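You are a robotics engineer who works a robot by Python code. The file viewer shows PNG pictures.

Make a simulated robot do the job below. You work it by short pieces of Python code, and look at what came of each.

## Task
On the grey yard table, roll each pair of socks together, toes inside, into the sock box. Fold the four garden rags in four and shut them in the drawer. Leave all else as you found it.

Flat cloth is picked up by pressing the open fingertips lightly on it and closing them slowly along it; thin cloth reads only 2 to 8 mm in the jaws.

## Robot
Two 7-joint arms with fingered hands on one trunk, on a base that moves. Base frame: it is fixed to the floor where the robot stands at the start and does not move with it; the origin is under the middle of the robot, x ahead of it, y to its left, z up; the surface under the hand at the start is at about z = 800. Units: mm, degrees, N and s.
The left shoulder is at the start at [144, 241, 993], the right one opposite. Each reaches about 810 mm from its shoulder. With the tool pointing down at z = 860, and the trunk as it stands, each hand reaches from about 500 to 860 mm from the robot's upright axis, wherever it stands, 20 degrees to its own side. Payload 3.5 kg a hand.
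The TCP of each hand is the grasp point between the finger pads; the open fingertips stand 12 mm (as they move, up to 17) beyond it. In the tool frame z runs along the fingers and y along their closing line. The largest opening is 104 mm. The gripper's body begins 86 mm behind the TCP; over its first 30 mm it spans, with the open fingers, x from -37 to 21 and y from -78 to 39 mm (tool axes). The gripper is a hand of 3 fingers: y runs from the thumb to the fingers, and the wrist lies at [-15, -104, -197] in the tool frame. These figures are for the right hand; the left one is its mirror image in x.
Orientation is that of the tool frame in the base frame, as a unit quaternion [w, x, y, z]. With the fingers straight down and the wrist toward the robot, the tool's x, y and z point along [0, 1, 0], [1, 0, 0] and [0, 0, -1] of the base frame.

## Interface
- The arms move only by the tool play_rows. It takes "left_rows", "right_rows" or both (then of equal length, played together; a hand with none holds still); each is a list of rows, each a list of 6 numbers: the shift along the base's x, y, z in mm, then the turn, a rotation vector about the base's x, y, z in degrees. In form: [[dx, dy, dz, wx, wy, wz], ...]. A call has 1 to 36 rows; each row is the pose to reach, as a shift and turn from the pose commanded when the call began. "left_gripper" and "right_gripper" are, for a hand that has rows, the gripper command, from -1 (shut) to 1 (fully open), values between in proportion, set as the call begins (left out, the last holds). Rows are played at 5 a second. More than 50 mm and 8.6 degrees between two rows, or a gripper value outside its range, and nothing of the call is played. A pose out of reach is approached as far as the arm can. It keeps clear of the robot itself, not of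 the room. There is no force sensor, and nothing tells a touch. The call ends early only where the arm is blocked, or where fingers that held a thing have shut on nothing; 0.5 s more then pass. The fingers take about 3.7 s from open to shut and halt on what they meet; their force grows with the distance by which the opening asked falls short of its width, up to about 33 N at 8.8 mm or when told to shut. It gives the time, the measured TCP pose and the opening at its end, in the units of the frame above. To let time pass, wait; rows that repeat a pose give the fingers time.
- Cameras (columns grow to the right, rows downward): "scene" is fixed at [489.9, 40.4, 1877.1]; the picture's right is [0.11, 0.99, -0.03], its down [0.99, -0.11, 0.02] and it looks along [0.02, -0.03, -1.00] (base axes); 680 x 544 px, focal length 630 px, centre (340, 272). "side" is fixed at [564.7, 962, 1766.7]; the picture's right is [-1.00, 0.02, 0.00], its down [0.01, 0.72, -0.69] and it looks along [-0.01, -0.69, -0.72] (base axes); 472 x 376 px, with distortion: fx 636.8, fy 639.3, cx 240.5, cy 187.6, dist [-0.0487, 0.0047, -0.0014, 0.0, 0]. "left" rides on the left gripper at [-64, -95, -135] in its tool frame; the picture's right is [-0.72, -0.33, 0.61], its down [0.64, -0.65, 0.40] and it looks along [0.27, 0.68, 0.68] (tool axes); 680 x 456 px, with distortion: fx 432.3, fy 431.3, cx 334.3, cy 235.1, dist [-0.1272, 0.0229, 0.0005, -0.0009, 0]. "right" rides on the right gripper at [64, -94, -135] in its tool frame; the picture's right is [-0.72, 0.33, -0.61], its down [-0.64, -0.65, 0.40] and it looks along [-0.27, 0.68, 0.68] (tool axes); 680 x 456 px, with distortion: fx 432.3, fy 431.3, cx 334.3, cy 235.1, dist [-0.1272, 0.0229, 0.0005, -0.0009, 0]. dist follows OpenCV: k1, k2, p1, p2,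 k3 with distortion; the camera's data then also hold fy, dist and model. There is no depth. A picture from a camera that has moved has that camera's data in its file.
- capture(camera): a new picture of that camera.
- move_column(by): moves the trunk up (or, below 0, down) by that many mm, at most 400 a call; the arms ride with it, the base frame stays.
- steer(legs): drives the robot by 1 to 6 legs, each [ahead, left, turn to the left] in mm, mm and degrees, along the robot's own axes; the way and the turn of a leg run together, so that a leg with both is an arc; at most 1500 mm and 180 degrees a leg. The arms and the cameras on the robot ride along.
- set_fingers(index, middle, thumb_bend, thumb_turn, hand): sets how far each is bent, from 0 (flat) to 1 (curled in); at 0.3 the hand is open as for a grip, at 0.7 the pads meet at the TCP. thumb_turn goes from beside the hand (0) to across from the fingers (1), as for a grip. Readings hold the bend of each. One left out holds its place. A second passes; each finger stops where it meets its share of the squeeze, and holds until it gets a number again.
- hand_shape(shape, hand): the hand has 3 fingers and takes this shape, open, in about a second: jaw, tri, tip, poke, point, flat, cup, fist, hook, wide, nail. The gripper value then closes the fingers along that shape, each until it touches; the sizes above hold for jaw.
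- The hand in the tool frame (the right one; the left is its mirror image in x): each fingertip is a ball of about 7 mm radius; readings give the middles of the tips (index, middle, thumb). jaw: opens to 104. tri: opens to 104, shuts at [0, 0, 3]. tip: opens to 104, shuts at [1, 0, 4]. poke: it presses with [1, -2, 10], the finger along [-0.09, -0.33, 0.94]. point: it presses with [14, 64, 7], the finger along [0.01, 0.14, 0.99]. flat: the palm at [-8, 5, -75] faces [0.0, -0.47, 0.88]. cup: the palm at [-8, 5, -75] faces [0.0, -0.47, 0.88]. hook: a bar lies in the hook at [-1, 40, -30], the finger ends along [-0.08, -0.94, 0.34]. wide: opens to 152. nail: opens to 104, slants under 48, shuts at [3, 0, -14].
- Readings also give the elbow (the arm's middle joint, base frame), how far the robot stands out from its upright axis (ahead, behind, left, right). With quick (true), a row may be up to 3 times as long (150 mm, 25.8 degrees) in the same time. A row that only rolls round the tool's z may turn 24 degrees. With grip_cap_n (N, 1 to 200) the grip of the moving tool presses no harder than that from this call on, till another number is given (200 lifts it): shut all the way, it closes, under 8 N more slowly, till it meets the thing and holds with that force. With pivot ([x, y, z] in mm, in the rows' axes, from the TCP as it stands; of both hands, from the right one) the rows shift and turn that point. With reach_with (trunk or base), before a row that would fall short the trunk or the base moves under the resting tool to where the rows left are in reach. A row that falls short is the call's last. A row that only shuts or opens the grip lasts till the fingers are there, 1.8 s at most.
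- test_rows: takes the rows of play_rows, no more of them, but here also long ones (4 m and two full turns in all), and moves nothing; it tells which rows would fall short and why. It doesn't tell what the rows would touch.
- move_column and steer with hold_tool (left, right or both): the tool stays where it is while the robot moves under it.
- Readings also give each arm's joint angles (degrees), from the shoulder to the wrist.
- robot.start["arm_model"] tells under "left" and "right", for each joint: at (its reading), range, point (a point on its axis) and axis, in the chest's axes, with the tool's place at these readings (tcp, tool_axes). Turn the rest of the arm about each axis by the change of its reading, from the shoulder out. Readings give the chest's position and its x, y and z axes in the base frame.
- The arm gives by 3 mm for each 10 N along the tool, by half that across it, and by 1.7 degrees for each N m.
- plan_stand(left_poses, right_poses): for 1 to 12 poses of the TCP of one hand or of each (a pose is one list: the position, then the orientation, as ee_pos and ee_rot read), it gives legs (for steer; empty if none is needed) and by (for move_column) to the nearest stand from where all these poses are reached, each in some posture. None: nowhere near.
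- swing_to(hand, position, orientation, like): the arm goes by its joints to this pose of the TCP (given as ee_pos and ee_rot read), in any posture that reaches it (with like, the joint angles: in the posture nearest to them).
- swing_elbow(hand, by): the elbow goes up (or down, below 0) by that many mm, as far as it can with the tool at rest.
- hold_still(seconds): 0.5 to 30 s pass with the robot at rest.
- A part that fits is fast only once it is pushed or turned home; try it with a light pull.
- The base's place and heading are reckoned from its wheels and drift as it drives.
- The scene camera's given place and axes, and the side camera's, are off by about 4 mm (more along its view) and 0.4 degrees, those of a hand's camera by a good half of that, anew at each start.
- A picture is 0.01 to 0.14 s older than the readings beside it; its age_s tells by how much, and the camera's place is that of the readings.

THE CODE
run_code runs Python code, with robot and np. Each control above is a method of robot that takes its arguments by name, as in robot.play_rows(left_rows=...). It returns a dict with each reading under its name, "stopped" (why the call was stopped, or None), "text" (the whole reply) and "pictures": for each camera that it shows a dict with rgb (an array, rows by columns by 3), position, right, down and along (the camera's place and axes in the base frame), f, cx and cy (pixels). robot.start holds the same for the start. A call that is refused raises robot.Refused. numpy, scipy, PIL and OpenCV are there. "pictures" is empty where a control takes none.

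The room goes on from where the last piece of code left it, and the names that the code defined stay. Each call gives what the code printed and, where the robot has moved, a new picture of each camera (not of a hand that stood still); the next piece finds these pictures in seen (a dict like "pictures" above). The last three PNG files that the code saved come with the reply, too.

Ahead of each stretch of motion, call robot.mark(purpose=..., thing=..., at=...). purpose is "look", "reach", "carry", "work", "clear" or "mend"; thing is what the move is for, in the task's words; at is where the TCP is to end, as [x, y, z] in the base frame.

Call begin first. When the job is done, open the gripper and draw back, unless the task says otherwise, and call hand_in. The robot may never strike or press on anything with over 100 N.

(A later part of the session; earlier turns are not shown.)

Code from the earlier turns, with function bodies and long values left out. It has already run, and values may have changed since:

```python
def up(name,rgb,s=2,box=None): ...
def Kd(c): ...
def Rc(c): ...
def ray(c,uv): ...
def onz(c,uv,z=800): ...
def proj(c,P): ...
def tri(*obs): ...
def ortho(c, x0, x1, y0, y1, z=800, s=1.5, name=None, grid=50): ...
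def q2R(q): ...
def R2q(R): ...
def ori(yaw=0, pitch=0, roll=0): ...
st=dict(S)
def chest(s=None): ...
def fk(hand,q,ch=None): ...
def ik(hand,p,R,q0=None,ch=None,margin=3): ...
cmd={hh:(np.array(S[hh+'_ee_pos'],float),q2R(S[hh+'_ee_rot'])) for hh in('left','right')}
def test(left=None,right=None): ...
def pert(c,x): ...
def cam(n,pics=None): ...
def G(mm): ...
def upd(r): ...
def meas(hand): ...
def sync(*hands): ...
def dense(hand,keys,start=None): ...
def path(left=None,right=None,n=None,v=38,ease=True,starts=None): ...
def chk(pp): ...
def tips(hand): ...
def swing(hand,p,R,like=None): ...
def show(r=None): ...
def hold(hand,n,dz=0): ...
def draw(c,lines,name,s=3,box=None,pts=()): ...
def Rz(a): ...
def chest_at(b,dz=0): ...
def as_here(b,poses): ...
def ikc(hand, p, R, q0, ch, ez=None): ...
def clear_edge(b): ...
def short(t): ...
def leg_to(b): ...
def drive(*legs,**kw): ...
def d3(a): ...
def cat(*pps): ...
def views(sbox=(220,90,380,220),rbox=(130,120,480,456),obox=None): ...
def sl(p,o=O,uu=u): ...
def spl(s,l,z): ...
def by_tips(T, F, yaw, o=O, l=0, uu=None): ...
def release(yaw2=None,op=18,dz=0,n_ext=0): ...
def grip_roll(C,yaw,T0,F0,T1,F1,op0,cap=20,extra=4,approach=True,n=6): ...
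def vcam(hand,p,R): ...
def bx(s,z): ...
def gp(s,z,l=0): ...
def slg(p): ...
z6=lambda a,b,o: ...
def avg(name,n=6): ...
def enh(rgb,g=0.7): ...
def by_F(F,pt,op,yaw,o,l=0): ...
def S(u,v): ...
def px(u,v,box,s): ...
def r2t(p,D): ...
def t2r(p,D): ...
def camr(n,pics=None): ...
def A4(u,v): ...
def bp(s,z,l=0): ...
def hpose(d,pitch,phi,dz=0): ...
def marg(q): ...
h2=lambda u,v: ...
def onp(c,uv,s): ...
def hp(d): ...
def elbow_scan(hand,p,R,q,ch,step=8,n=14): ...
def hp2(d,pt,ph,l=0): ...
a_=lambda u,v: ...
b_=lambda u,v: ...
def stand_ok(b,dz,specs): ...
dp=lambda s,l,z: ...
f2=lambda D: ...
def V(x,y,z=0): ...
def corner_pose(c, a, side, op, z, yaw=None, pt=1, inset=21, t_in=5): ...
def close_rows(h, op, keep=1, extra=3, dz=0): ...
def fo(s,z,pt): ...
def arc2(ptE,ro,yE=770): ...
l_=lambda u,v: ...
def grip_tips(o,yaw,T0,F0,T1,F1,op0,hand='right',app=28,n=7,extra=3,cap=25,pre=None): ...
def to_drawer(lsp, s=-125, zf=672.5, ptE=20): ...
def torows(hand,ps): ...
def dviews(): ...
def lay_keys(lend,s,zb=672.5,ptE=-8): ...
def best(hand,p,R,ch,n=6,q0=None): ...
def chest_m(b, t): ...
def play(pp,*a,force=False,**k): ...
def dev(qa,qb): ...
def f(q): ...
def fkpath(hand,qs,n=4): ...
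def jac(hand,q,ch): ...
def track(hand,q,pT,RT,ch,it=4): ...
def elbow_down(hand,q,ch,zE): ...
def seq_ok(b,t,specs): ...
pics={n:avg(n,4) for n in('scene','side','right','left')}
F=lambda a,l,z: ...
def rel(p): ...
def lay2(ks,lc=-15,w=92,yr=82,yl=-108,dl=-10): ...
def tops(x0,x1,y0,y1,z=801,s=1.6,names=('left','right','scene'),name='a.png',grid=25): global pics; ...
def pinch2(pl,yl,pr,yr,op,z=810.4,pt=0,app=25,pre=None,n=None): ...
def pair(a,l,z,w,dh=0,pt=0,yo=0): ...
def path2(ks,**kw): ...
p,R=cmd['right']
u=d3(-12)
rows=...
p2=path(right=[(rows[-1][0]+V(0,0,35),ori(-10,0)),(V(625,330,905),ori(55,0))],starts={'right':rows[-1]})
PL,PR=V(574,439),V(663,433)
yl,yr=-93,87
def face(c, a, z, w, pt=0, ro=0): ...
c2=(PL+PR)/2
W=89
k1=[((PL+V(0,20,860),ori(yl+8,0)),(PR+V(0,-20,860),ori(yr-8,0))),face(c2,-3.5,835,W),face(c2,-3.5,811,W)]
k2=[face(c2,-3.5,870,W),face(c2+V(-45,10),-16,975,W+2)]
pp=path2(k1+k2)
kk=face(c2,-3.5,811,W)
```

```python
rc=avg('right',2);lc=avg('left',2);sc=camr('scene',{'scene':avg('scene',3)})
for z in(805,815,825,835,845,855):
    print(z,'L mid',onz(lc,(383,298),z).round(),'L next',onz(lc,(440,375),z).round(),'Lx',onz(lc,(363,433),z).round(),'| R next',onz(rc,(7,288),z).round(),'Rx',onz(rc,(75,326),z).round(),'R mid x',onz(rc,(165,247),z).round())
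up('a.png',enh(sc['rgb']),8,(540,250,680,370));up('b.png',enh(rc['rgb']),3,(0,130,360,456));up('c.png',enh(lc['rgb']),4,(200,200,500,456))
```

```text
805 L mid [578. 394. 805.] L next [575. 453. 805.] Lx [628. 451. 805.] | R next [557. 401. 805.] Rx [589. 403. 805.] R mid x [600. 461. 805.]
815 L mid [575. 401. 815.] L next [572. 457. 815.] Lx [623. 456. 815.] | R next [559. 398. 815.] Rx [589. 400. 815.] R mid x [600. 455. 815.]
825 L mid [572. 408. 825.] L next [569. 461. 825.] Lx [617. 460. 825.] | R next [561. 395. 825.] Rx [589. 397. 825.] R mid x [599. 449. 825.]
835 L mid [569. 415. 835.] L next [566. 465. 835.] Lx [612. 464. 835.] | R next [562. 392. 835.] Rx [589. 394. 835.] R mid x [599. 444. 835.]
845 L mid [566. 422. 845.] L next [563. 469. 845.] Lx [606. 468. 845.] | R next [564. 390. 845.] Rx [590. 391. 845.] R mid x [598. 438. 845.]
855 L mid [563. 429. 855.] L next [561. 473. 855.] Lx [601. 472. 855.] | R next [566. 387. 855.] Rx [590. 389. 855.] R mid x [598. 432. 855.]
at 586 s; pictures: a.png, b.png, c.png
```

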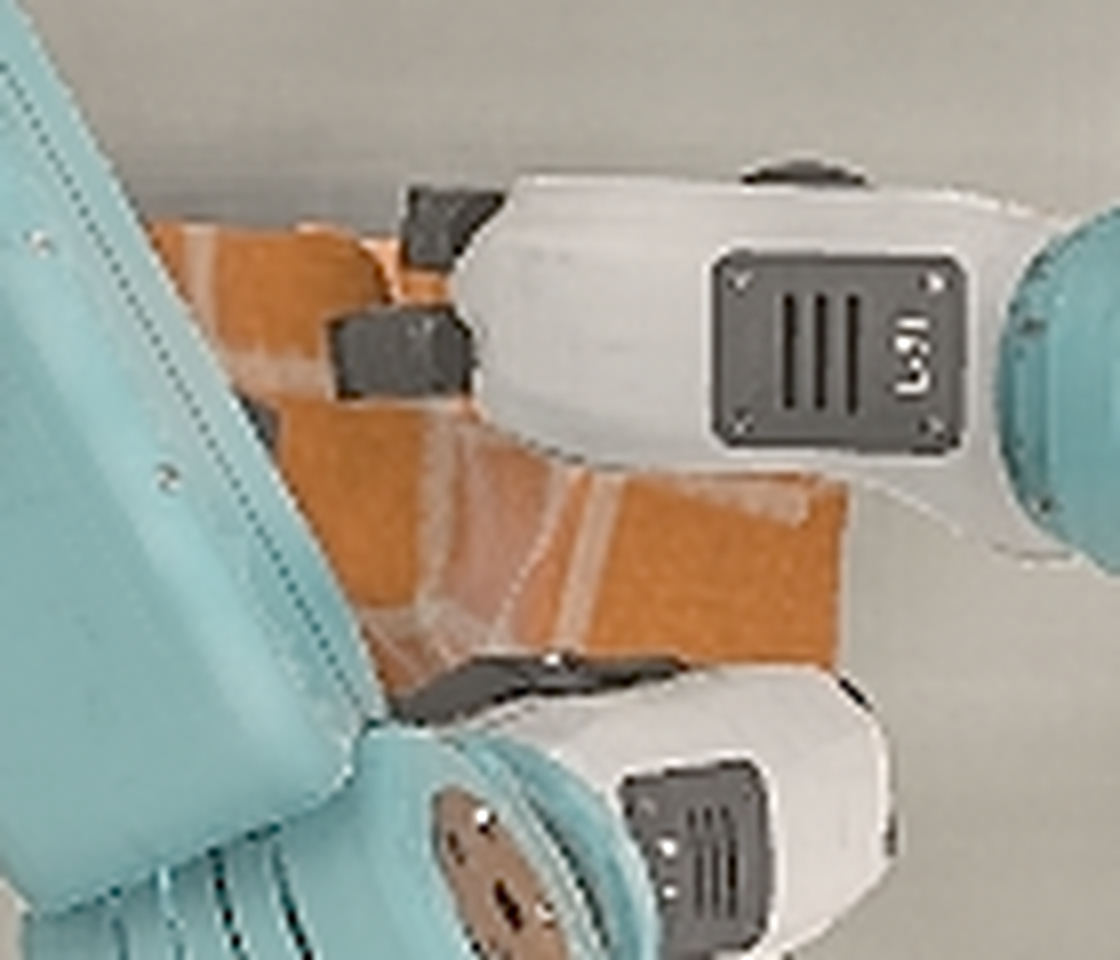

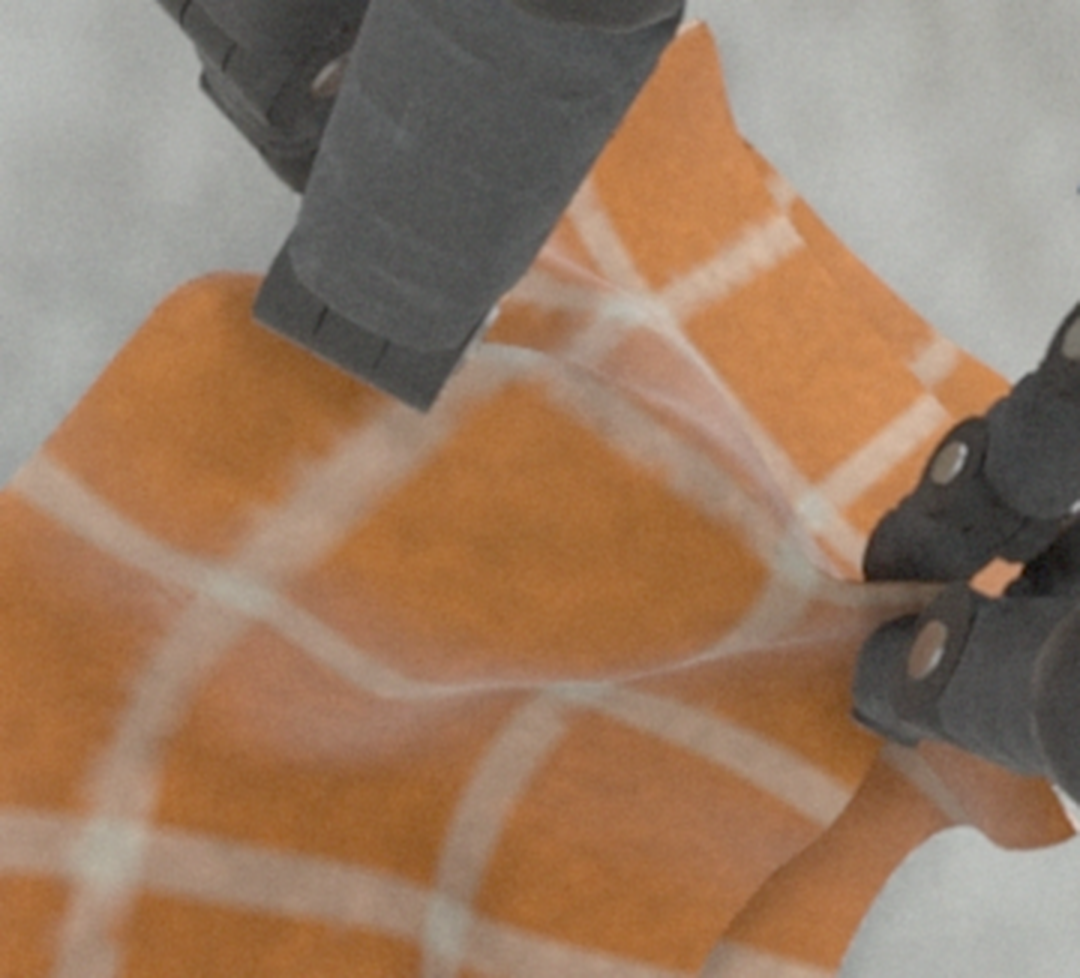

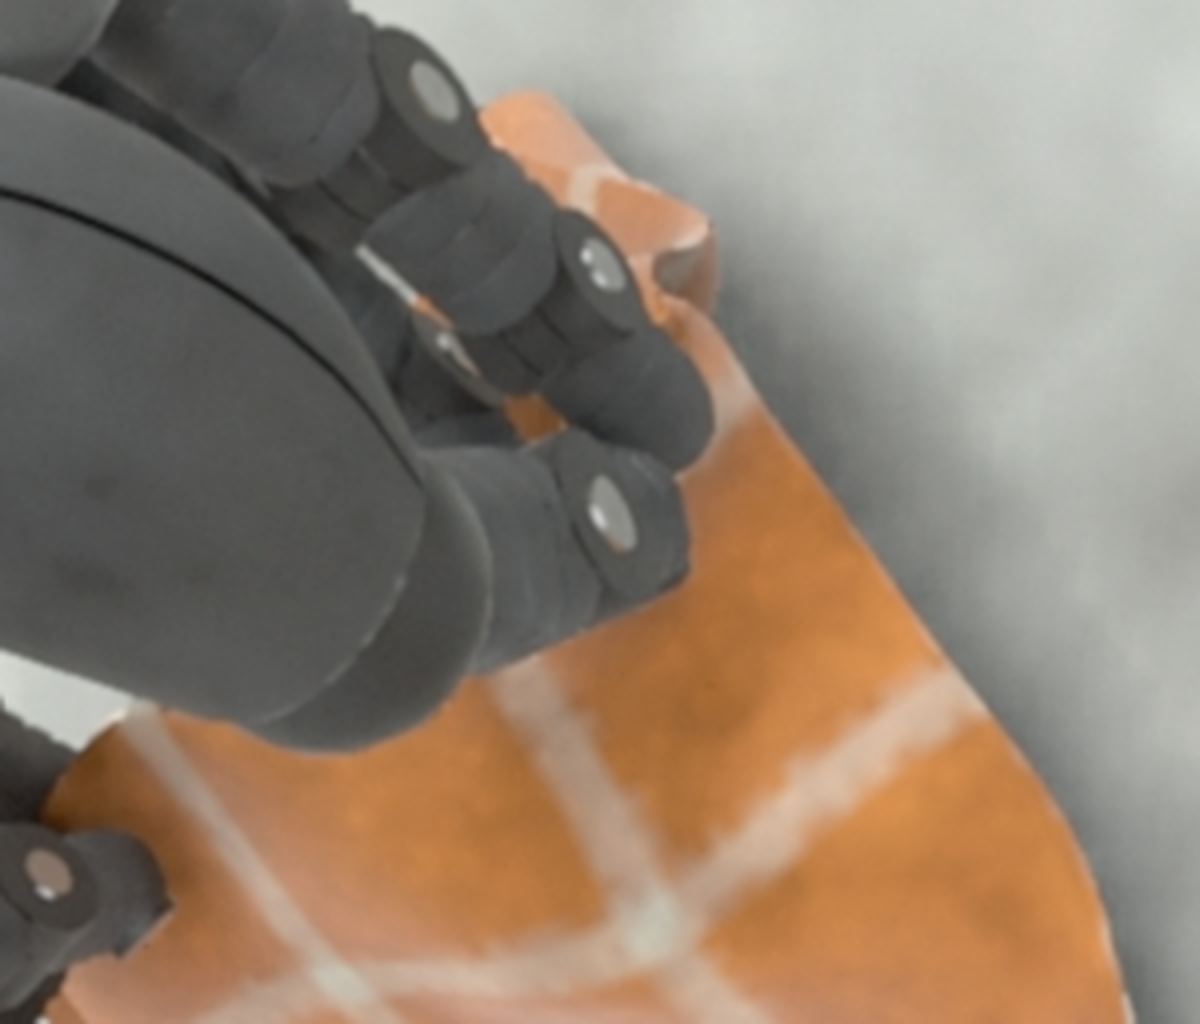

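```python
pl,Rl=cmd['left'];pr,Rr=cmd['right']
PL=V(583,432,811.5)
L=[(pl+(V(583,432,880)-pl)*min(k/5,1),Rl) for k in range(1,11)];R=[(pr,Rr)]*10
p2=path(left=[(PL,Rl)],right=[(pr+V(2,0,-35),Rr)],starts={'left':L[-1],'right':R[-1]},n=7)
robot.mark(purpose='mend',thing='orange rag',at=[float(x) for x in PL])
r=play(cat({'left':L,'right':R},p2),lg=68);print(tips('left').round(1))
up('b.png',enh(avg('right',2)['rgb']),1.6);up('c.png',enh(avg('left',2)['rgb']),1.6)
```

```text
t=590.0 stop=None base=[84.9, 598.6, -14.3] chest=[162.8, 578.7, 1099.5]
 left p=[583.1 432.1 812.6] err=[0.1 0.1 1.1] aerr=0.2 open=66.1 q=[79, 17, -72, 86, 77, -62, -18] elb=[521.9, 801.0, 983.0]
 right p=[665.  434.7 839.4] err=[ 0.1  1.4 -0.6] aerr=0.1 open=0.0 q=[87, 8, -64, 48, 95, -81, -67] elb=[405.0, 254.0, 1021.0]
[[574.2 391.3 808.5]
 [591.8 389.9 808.6]
 [585.9 473.6 809.6]]
at 590 s; pictures: scene, right, left, side, b.png, c.png
```

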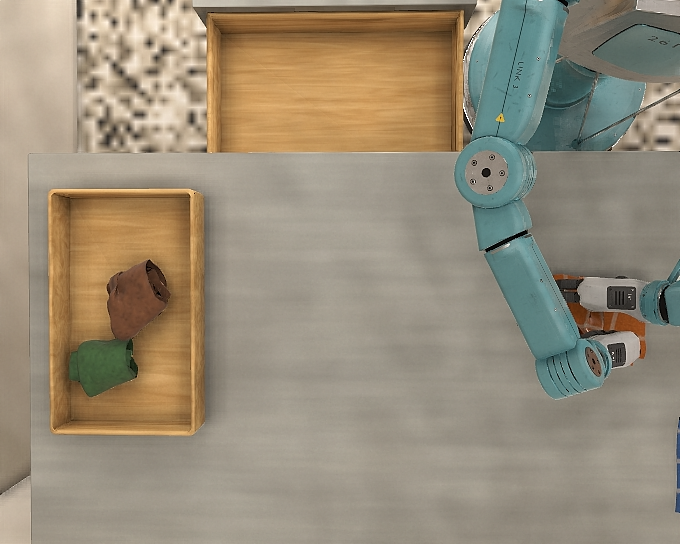

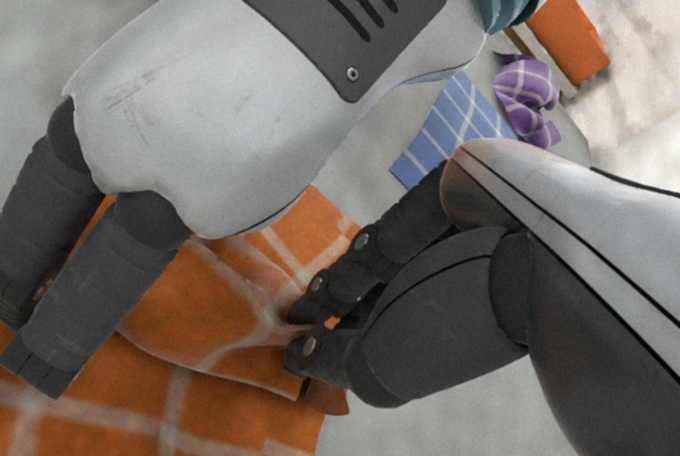

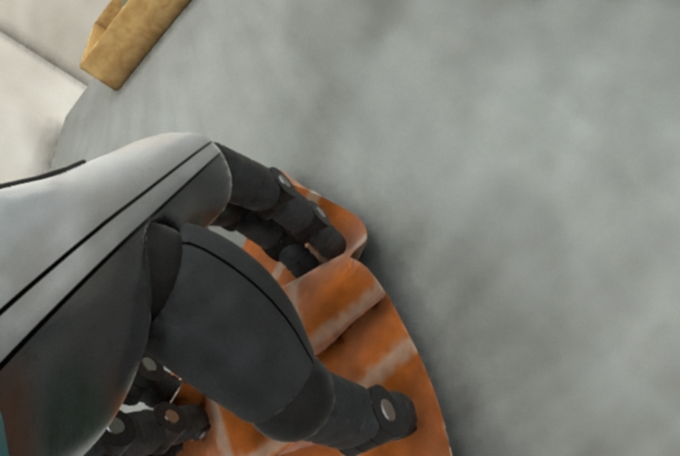

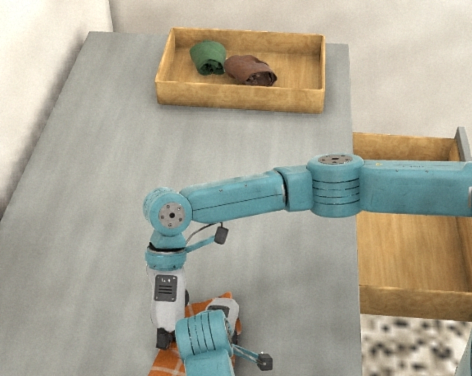

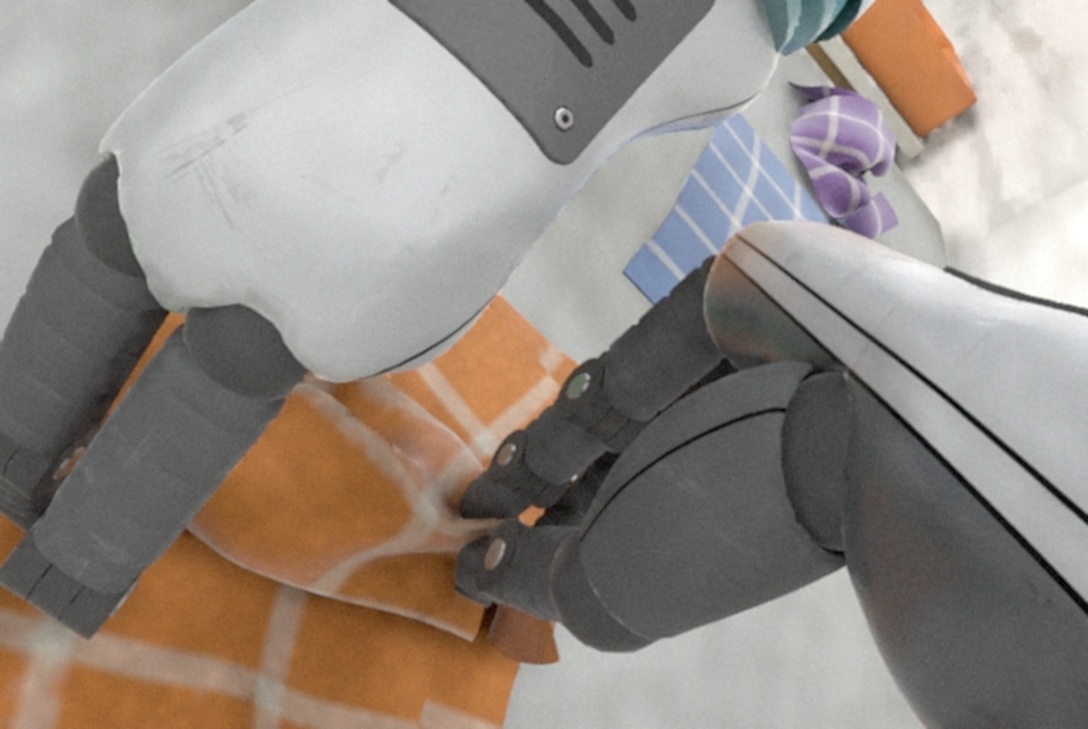

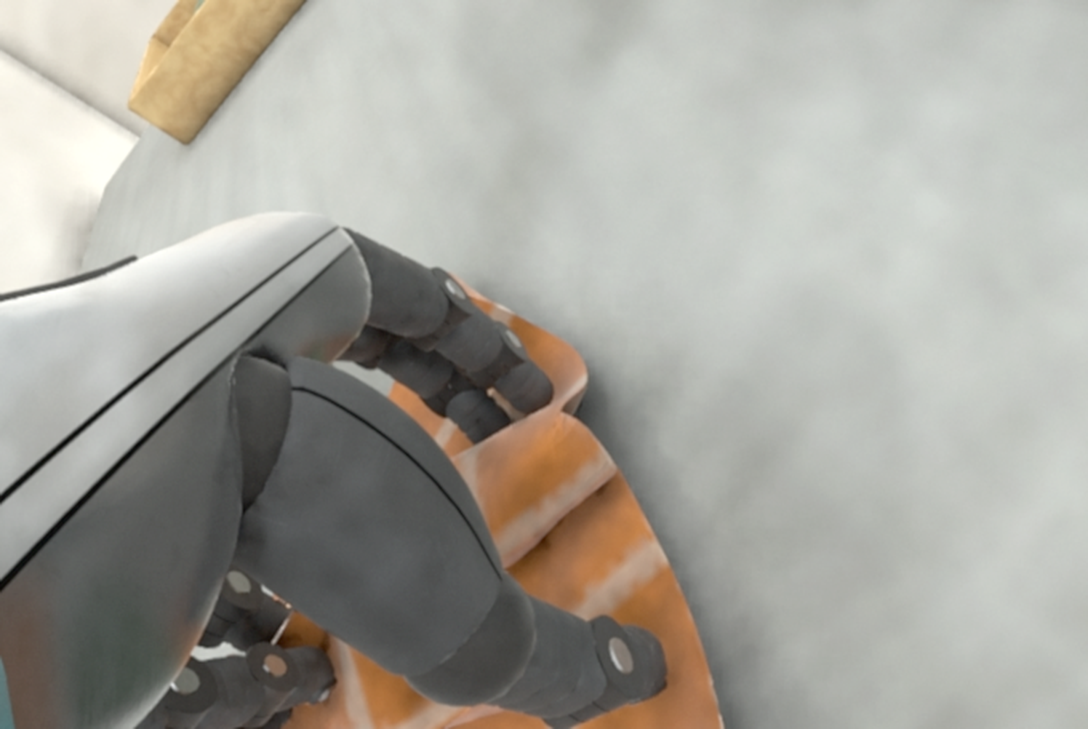

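```python
pl,Rl=cmd['left'];pr,Rr=cmd['right']
ys=[(431,817),(428,817),(425,817),(424,814),(424,812)]+[(424+k*.8,812) for k in range(1,11)]
r=play({'left':[(V(583,y,z),Rl) for y,z in ys],'right':hold('right',len(ys))},lg=0,grip_cap_n=25,quiet=True);print(st['left_fingertips'])
c2=V(624,433);W=83
robot.mark(purpose='work',thing='orange rag',at=[600.,440.,975.])
r=play(path2([face(c2,0,870,W),face(V(600,440),-10,975,W+3)],v=25))
up('b.png',enh(avg('right',2)['rgb']),1.6);up('c.png',enh(avg('left',2)['rgb']),1.6);up('a.png',enh(avg('side',4)['rgb']),4,(110,170,370,376))
```

```text
[[-6.0, 2.4, 4.2], [11.3, 2.5, 4.1], [1.0, -13.8, 3.6]]
t=596.5 stop=None base=[84.9, 598.5, -14.3] chest=[163.2, 578.3, 1099.0]
 left p=[557.8 447.7 974.7] err=[ 0.1  0.2 -0.3] aerr=0.4 open=0.0 q=[95, 18, -64, 92, 92, -78, -14] elb=[542.0, 800.0, 1064.0]
 right p=[642.  433.8 975.6] err=[-0.3  1.3  0.6] aerr=0.3 open=0.0 q=[97, 14, -61, 64, 99, -86, -44] elb=[400.9, 219.0, 1077.0]
at 598 s; pictures: scene, right, left, side, b.png, c.png, a.png
```

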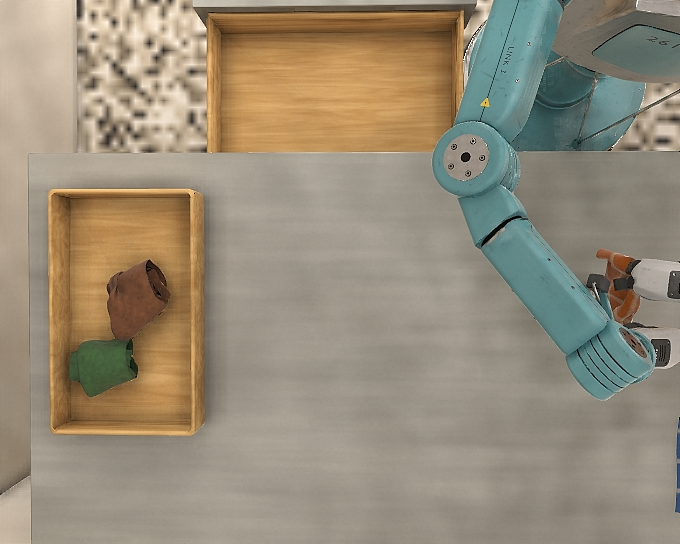

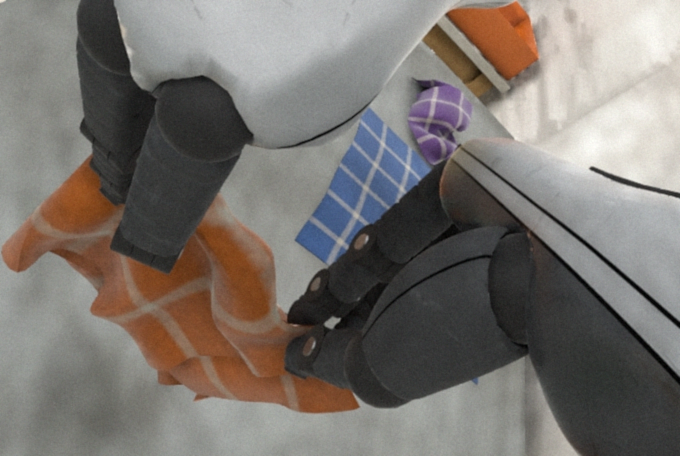

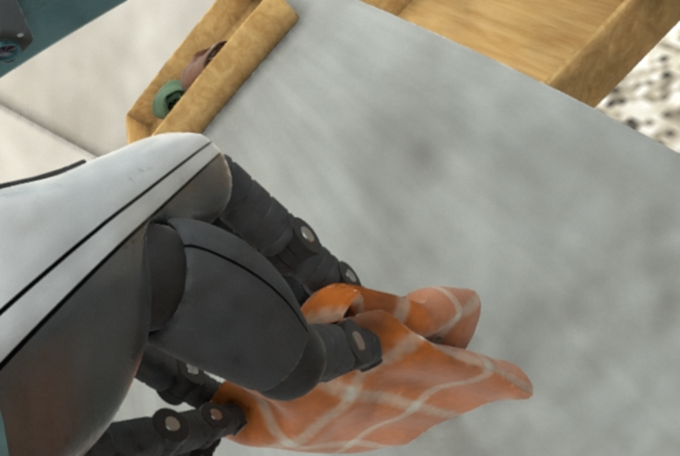

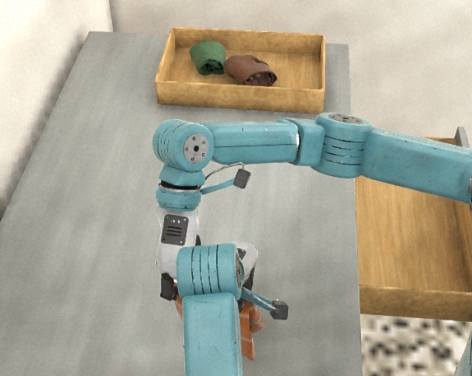

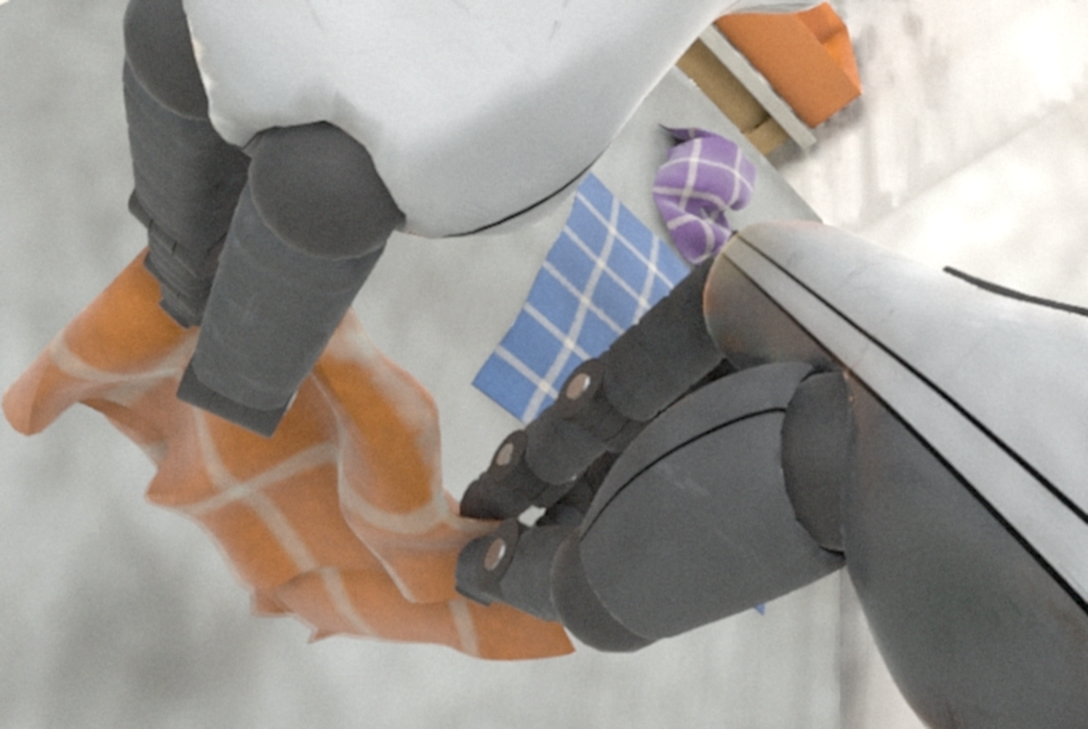

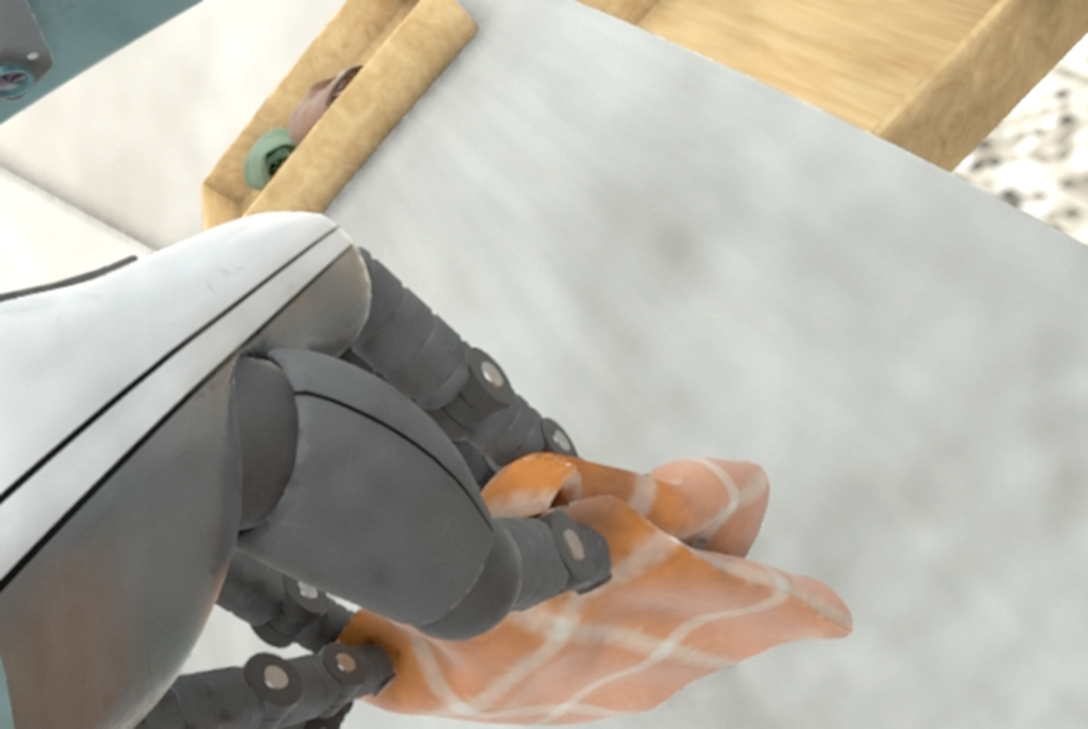

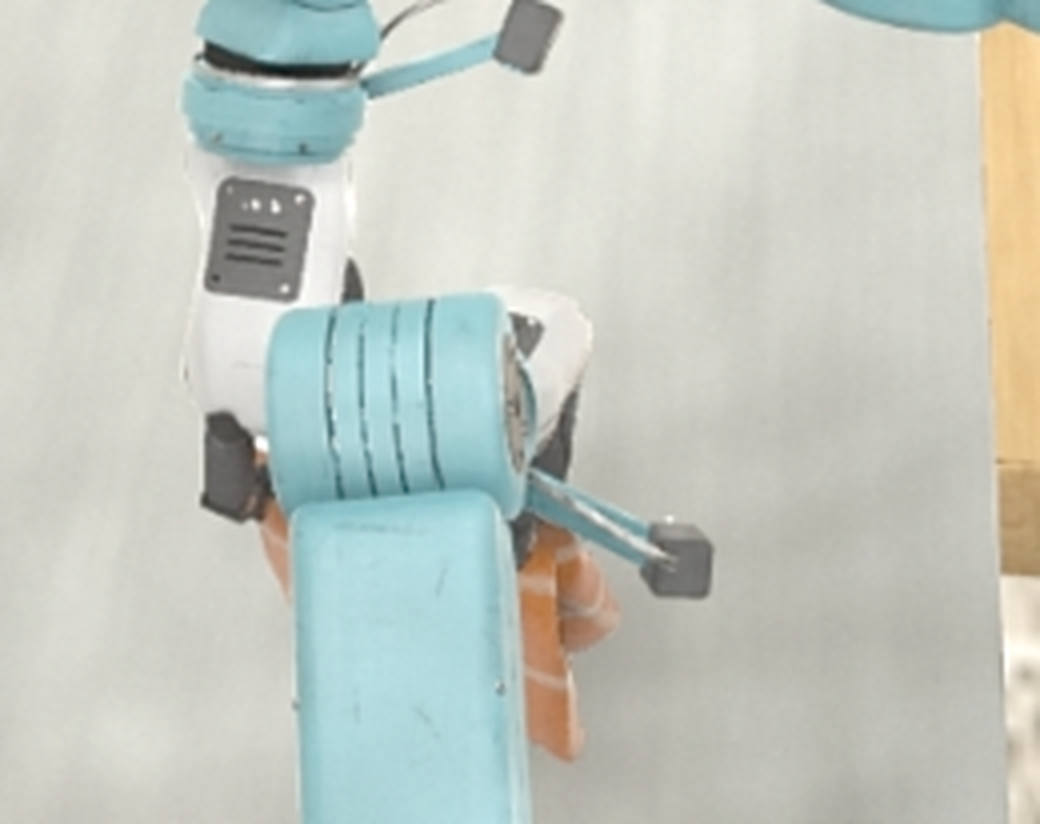

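```python
rc=avg('right',3);lc=avg('left',3);sd=camr('side',{'side':avg('side',5)});sc=camr('scene',{'scene':avg('scene',3)})
print('left half tube end',tri((lc,(531,392)),(sd,(253,359))))
print('right half tube end',tri((lc,(468,346)),(rc,(18,270))),tri((lc,(468,346)),(sd,(262,329))),tri((rc,(18,270)),(sc,(598,253))))
up('a.png',enh(rc['rgb']),3,(0,130,380,456));up('b.png',enh(lc['rgb']),4,(270,250,560,456));up('c.png',enh(sc['rgb']),9,(570,230,680,340))
```

```text
left half tube end (array([536. , 488.9, 875.9]), [0.3, 0.3])
right half tube end (array([534.9, 438.9, 865.1]), [10.5, 10.5]) (array([527. , 495.7, 979. ]), [3.1, 3.1]) (array([526. , 434.5, 877.2]), [3.1, 3.1])
at 598 s; pictures: a.png, b.png, c.png
```

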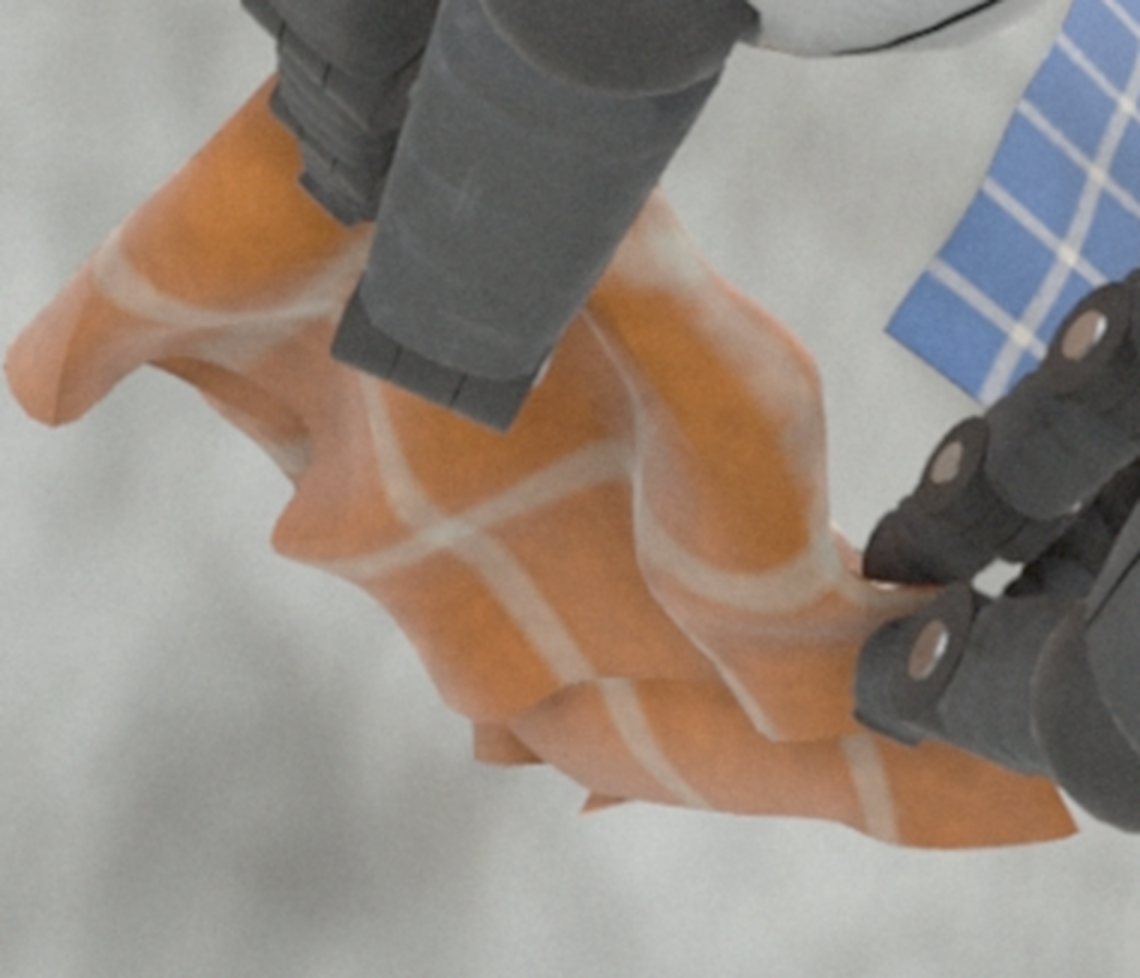

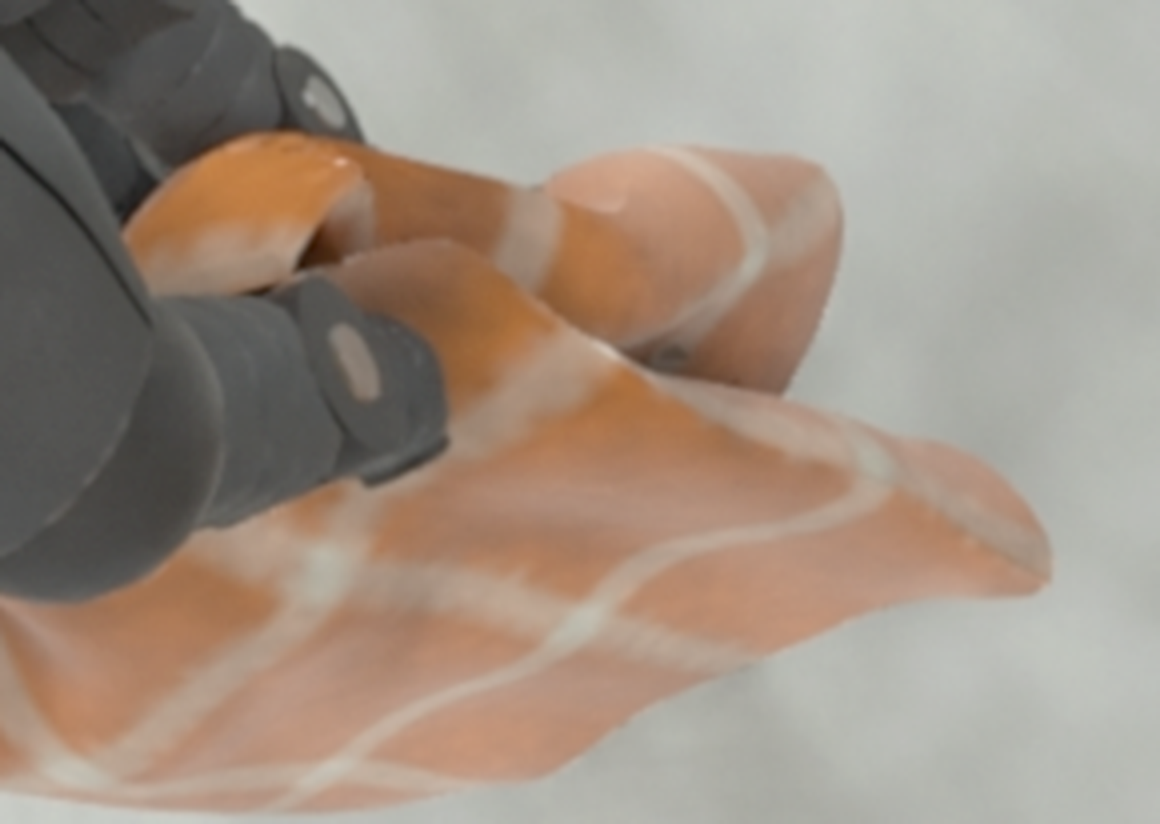

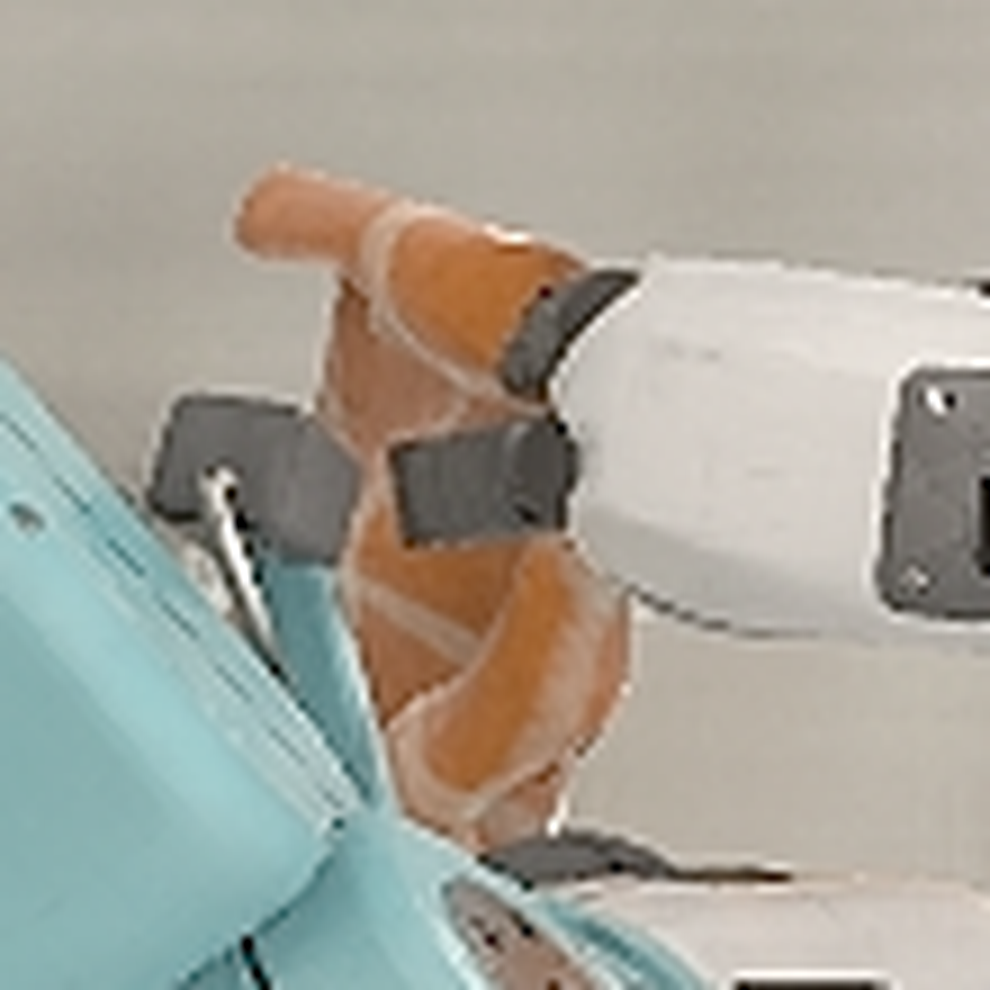

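```python
robot.mark(purpose='carry',thing='orange rag',at=[float(x) for x in dp(-150,-40,900)])
r=drive(leg_to((92,592,-76)))
pics={n:avg(n,4) for n in('scene','side','right','left')}
up('a.png',enh(pics['side']['rgb']),4,(200,60,472,376));up('b.png',enh(pics['right']['rgb']),1.6);up('c.png',enh(pics['left']['rgb']),1.6)
```

```text
t=600.8 stop=None base=[95.4, 596.0, -74.6] chest=[112.6, 513.3, 1099.0]
 left p=[193.  105.5 974.6] err=[0. 0. 0.] aerr=0.0 open=0.0 q=[95, 18, -64, 92, 92, -78, -14] elb=[492.0, 293.0, 1065.0]
 right p=[222.2  25.5 975.1] err=[0. 0. 0.] aerr=0.0 open=0.0 q=[97, 14, -60, 64, 99, -86, -44] elb=[-84.0, 130.0, 1076.0]
at 601 s; pictures: scene, right, left, side, a.png, b.png, c.png
```

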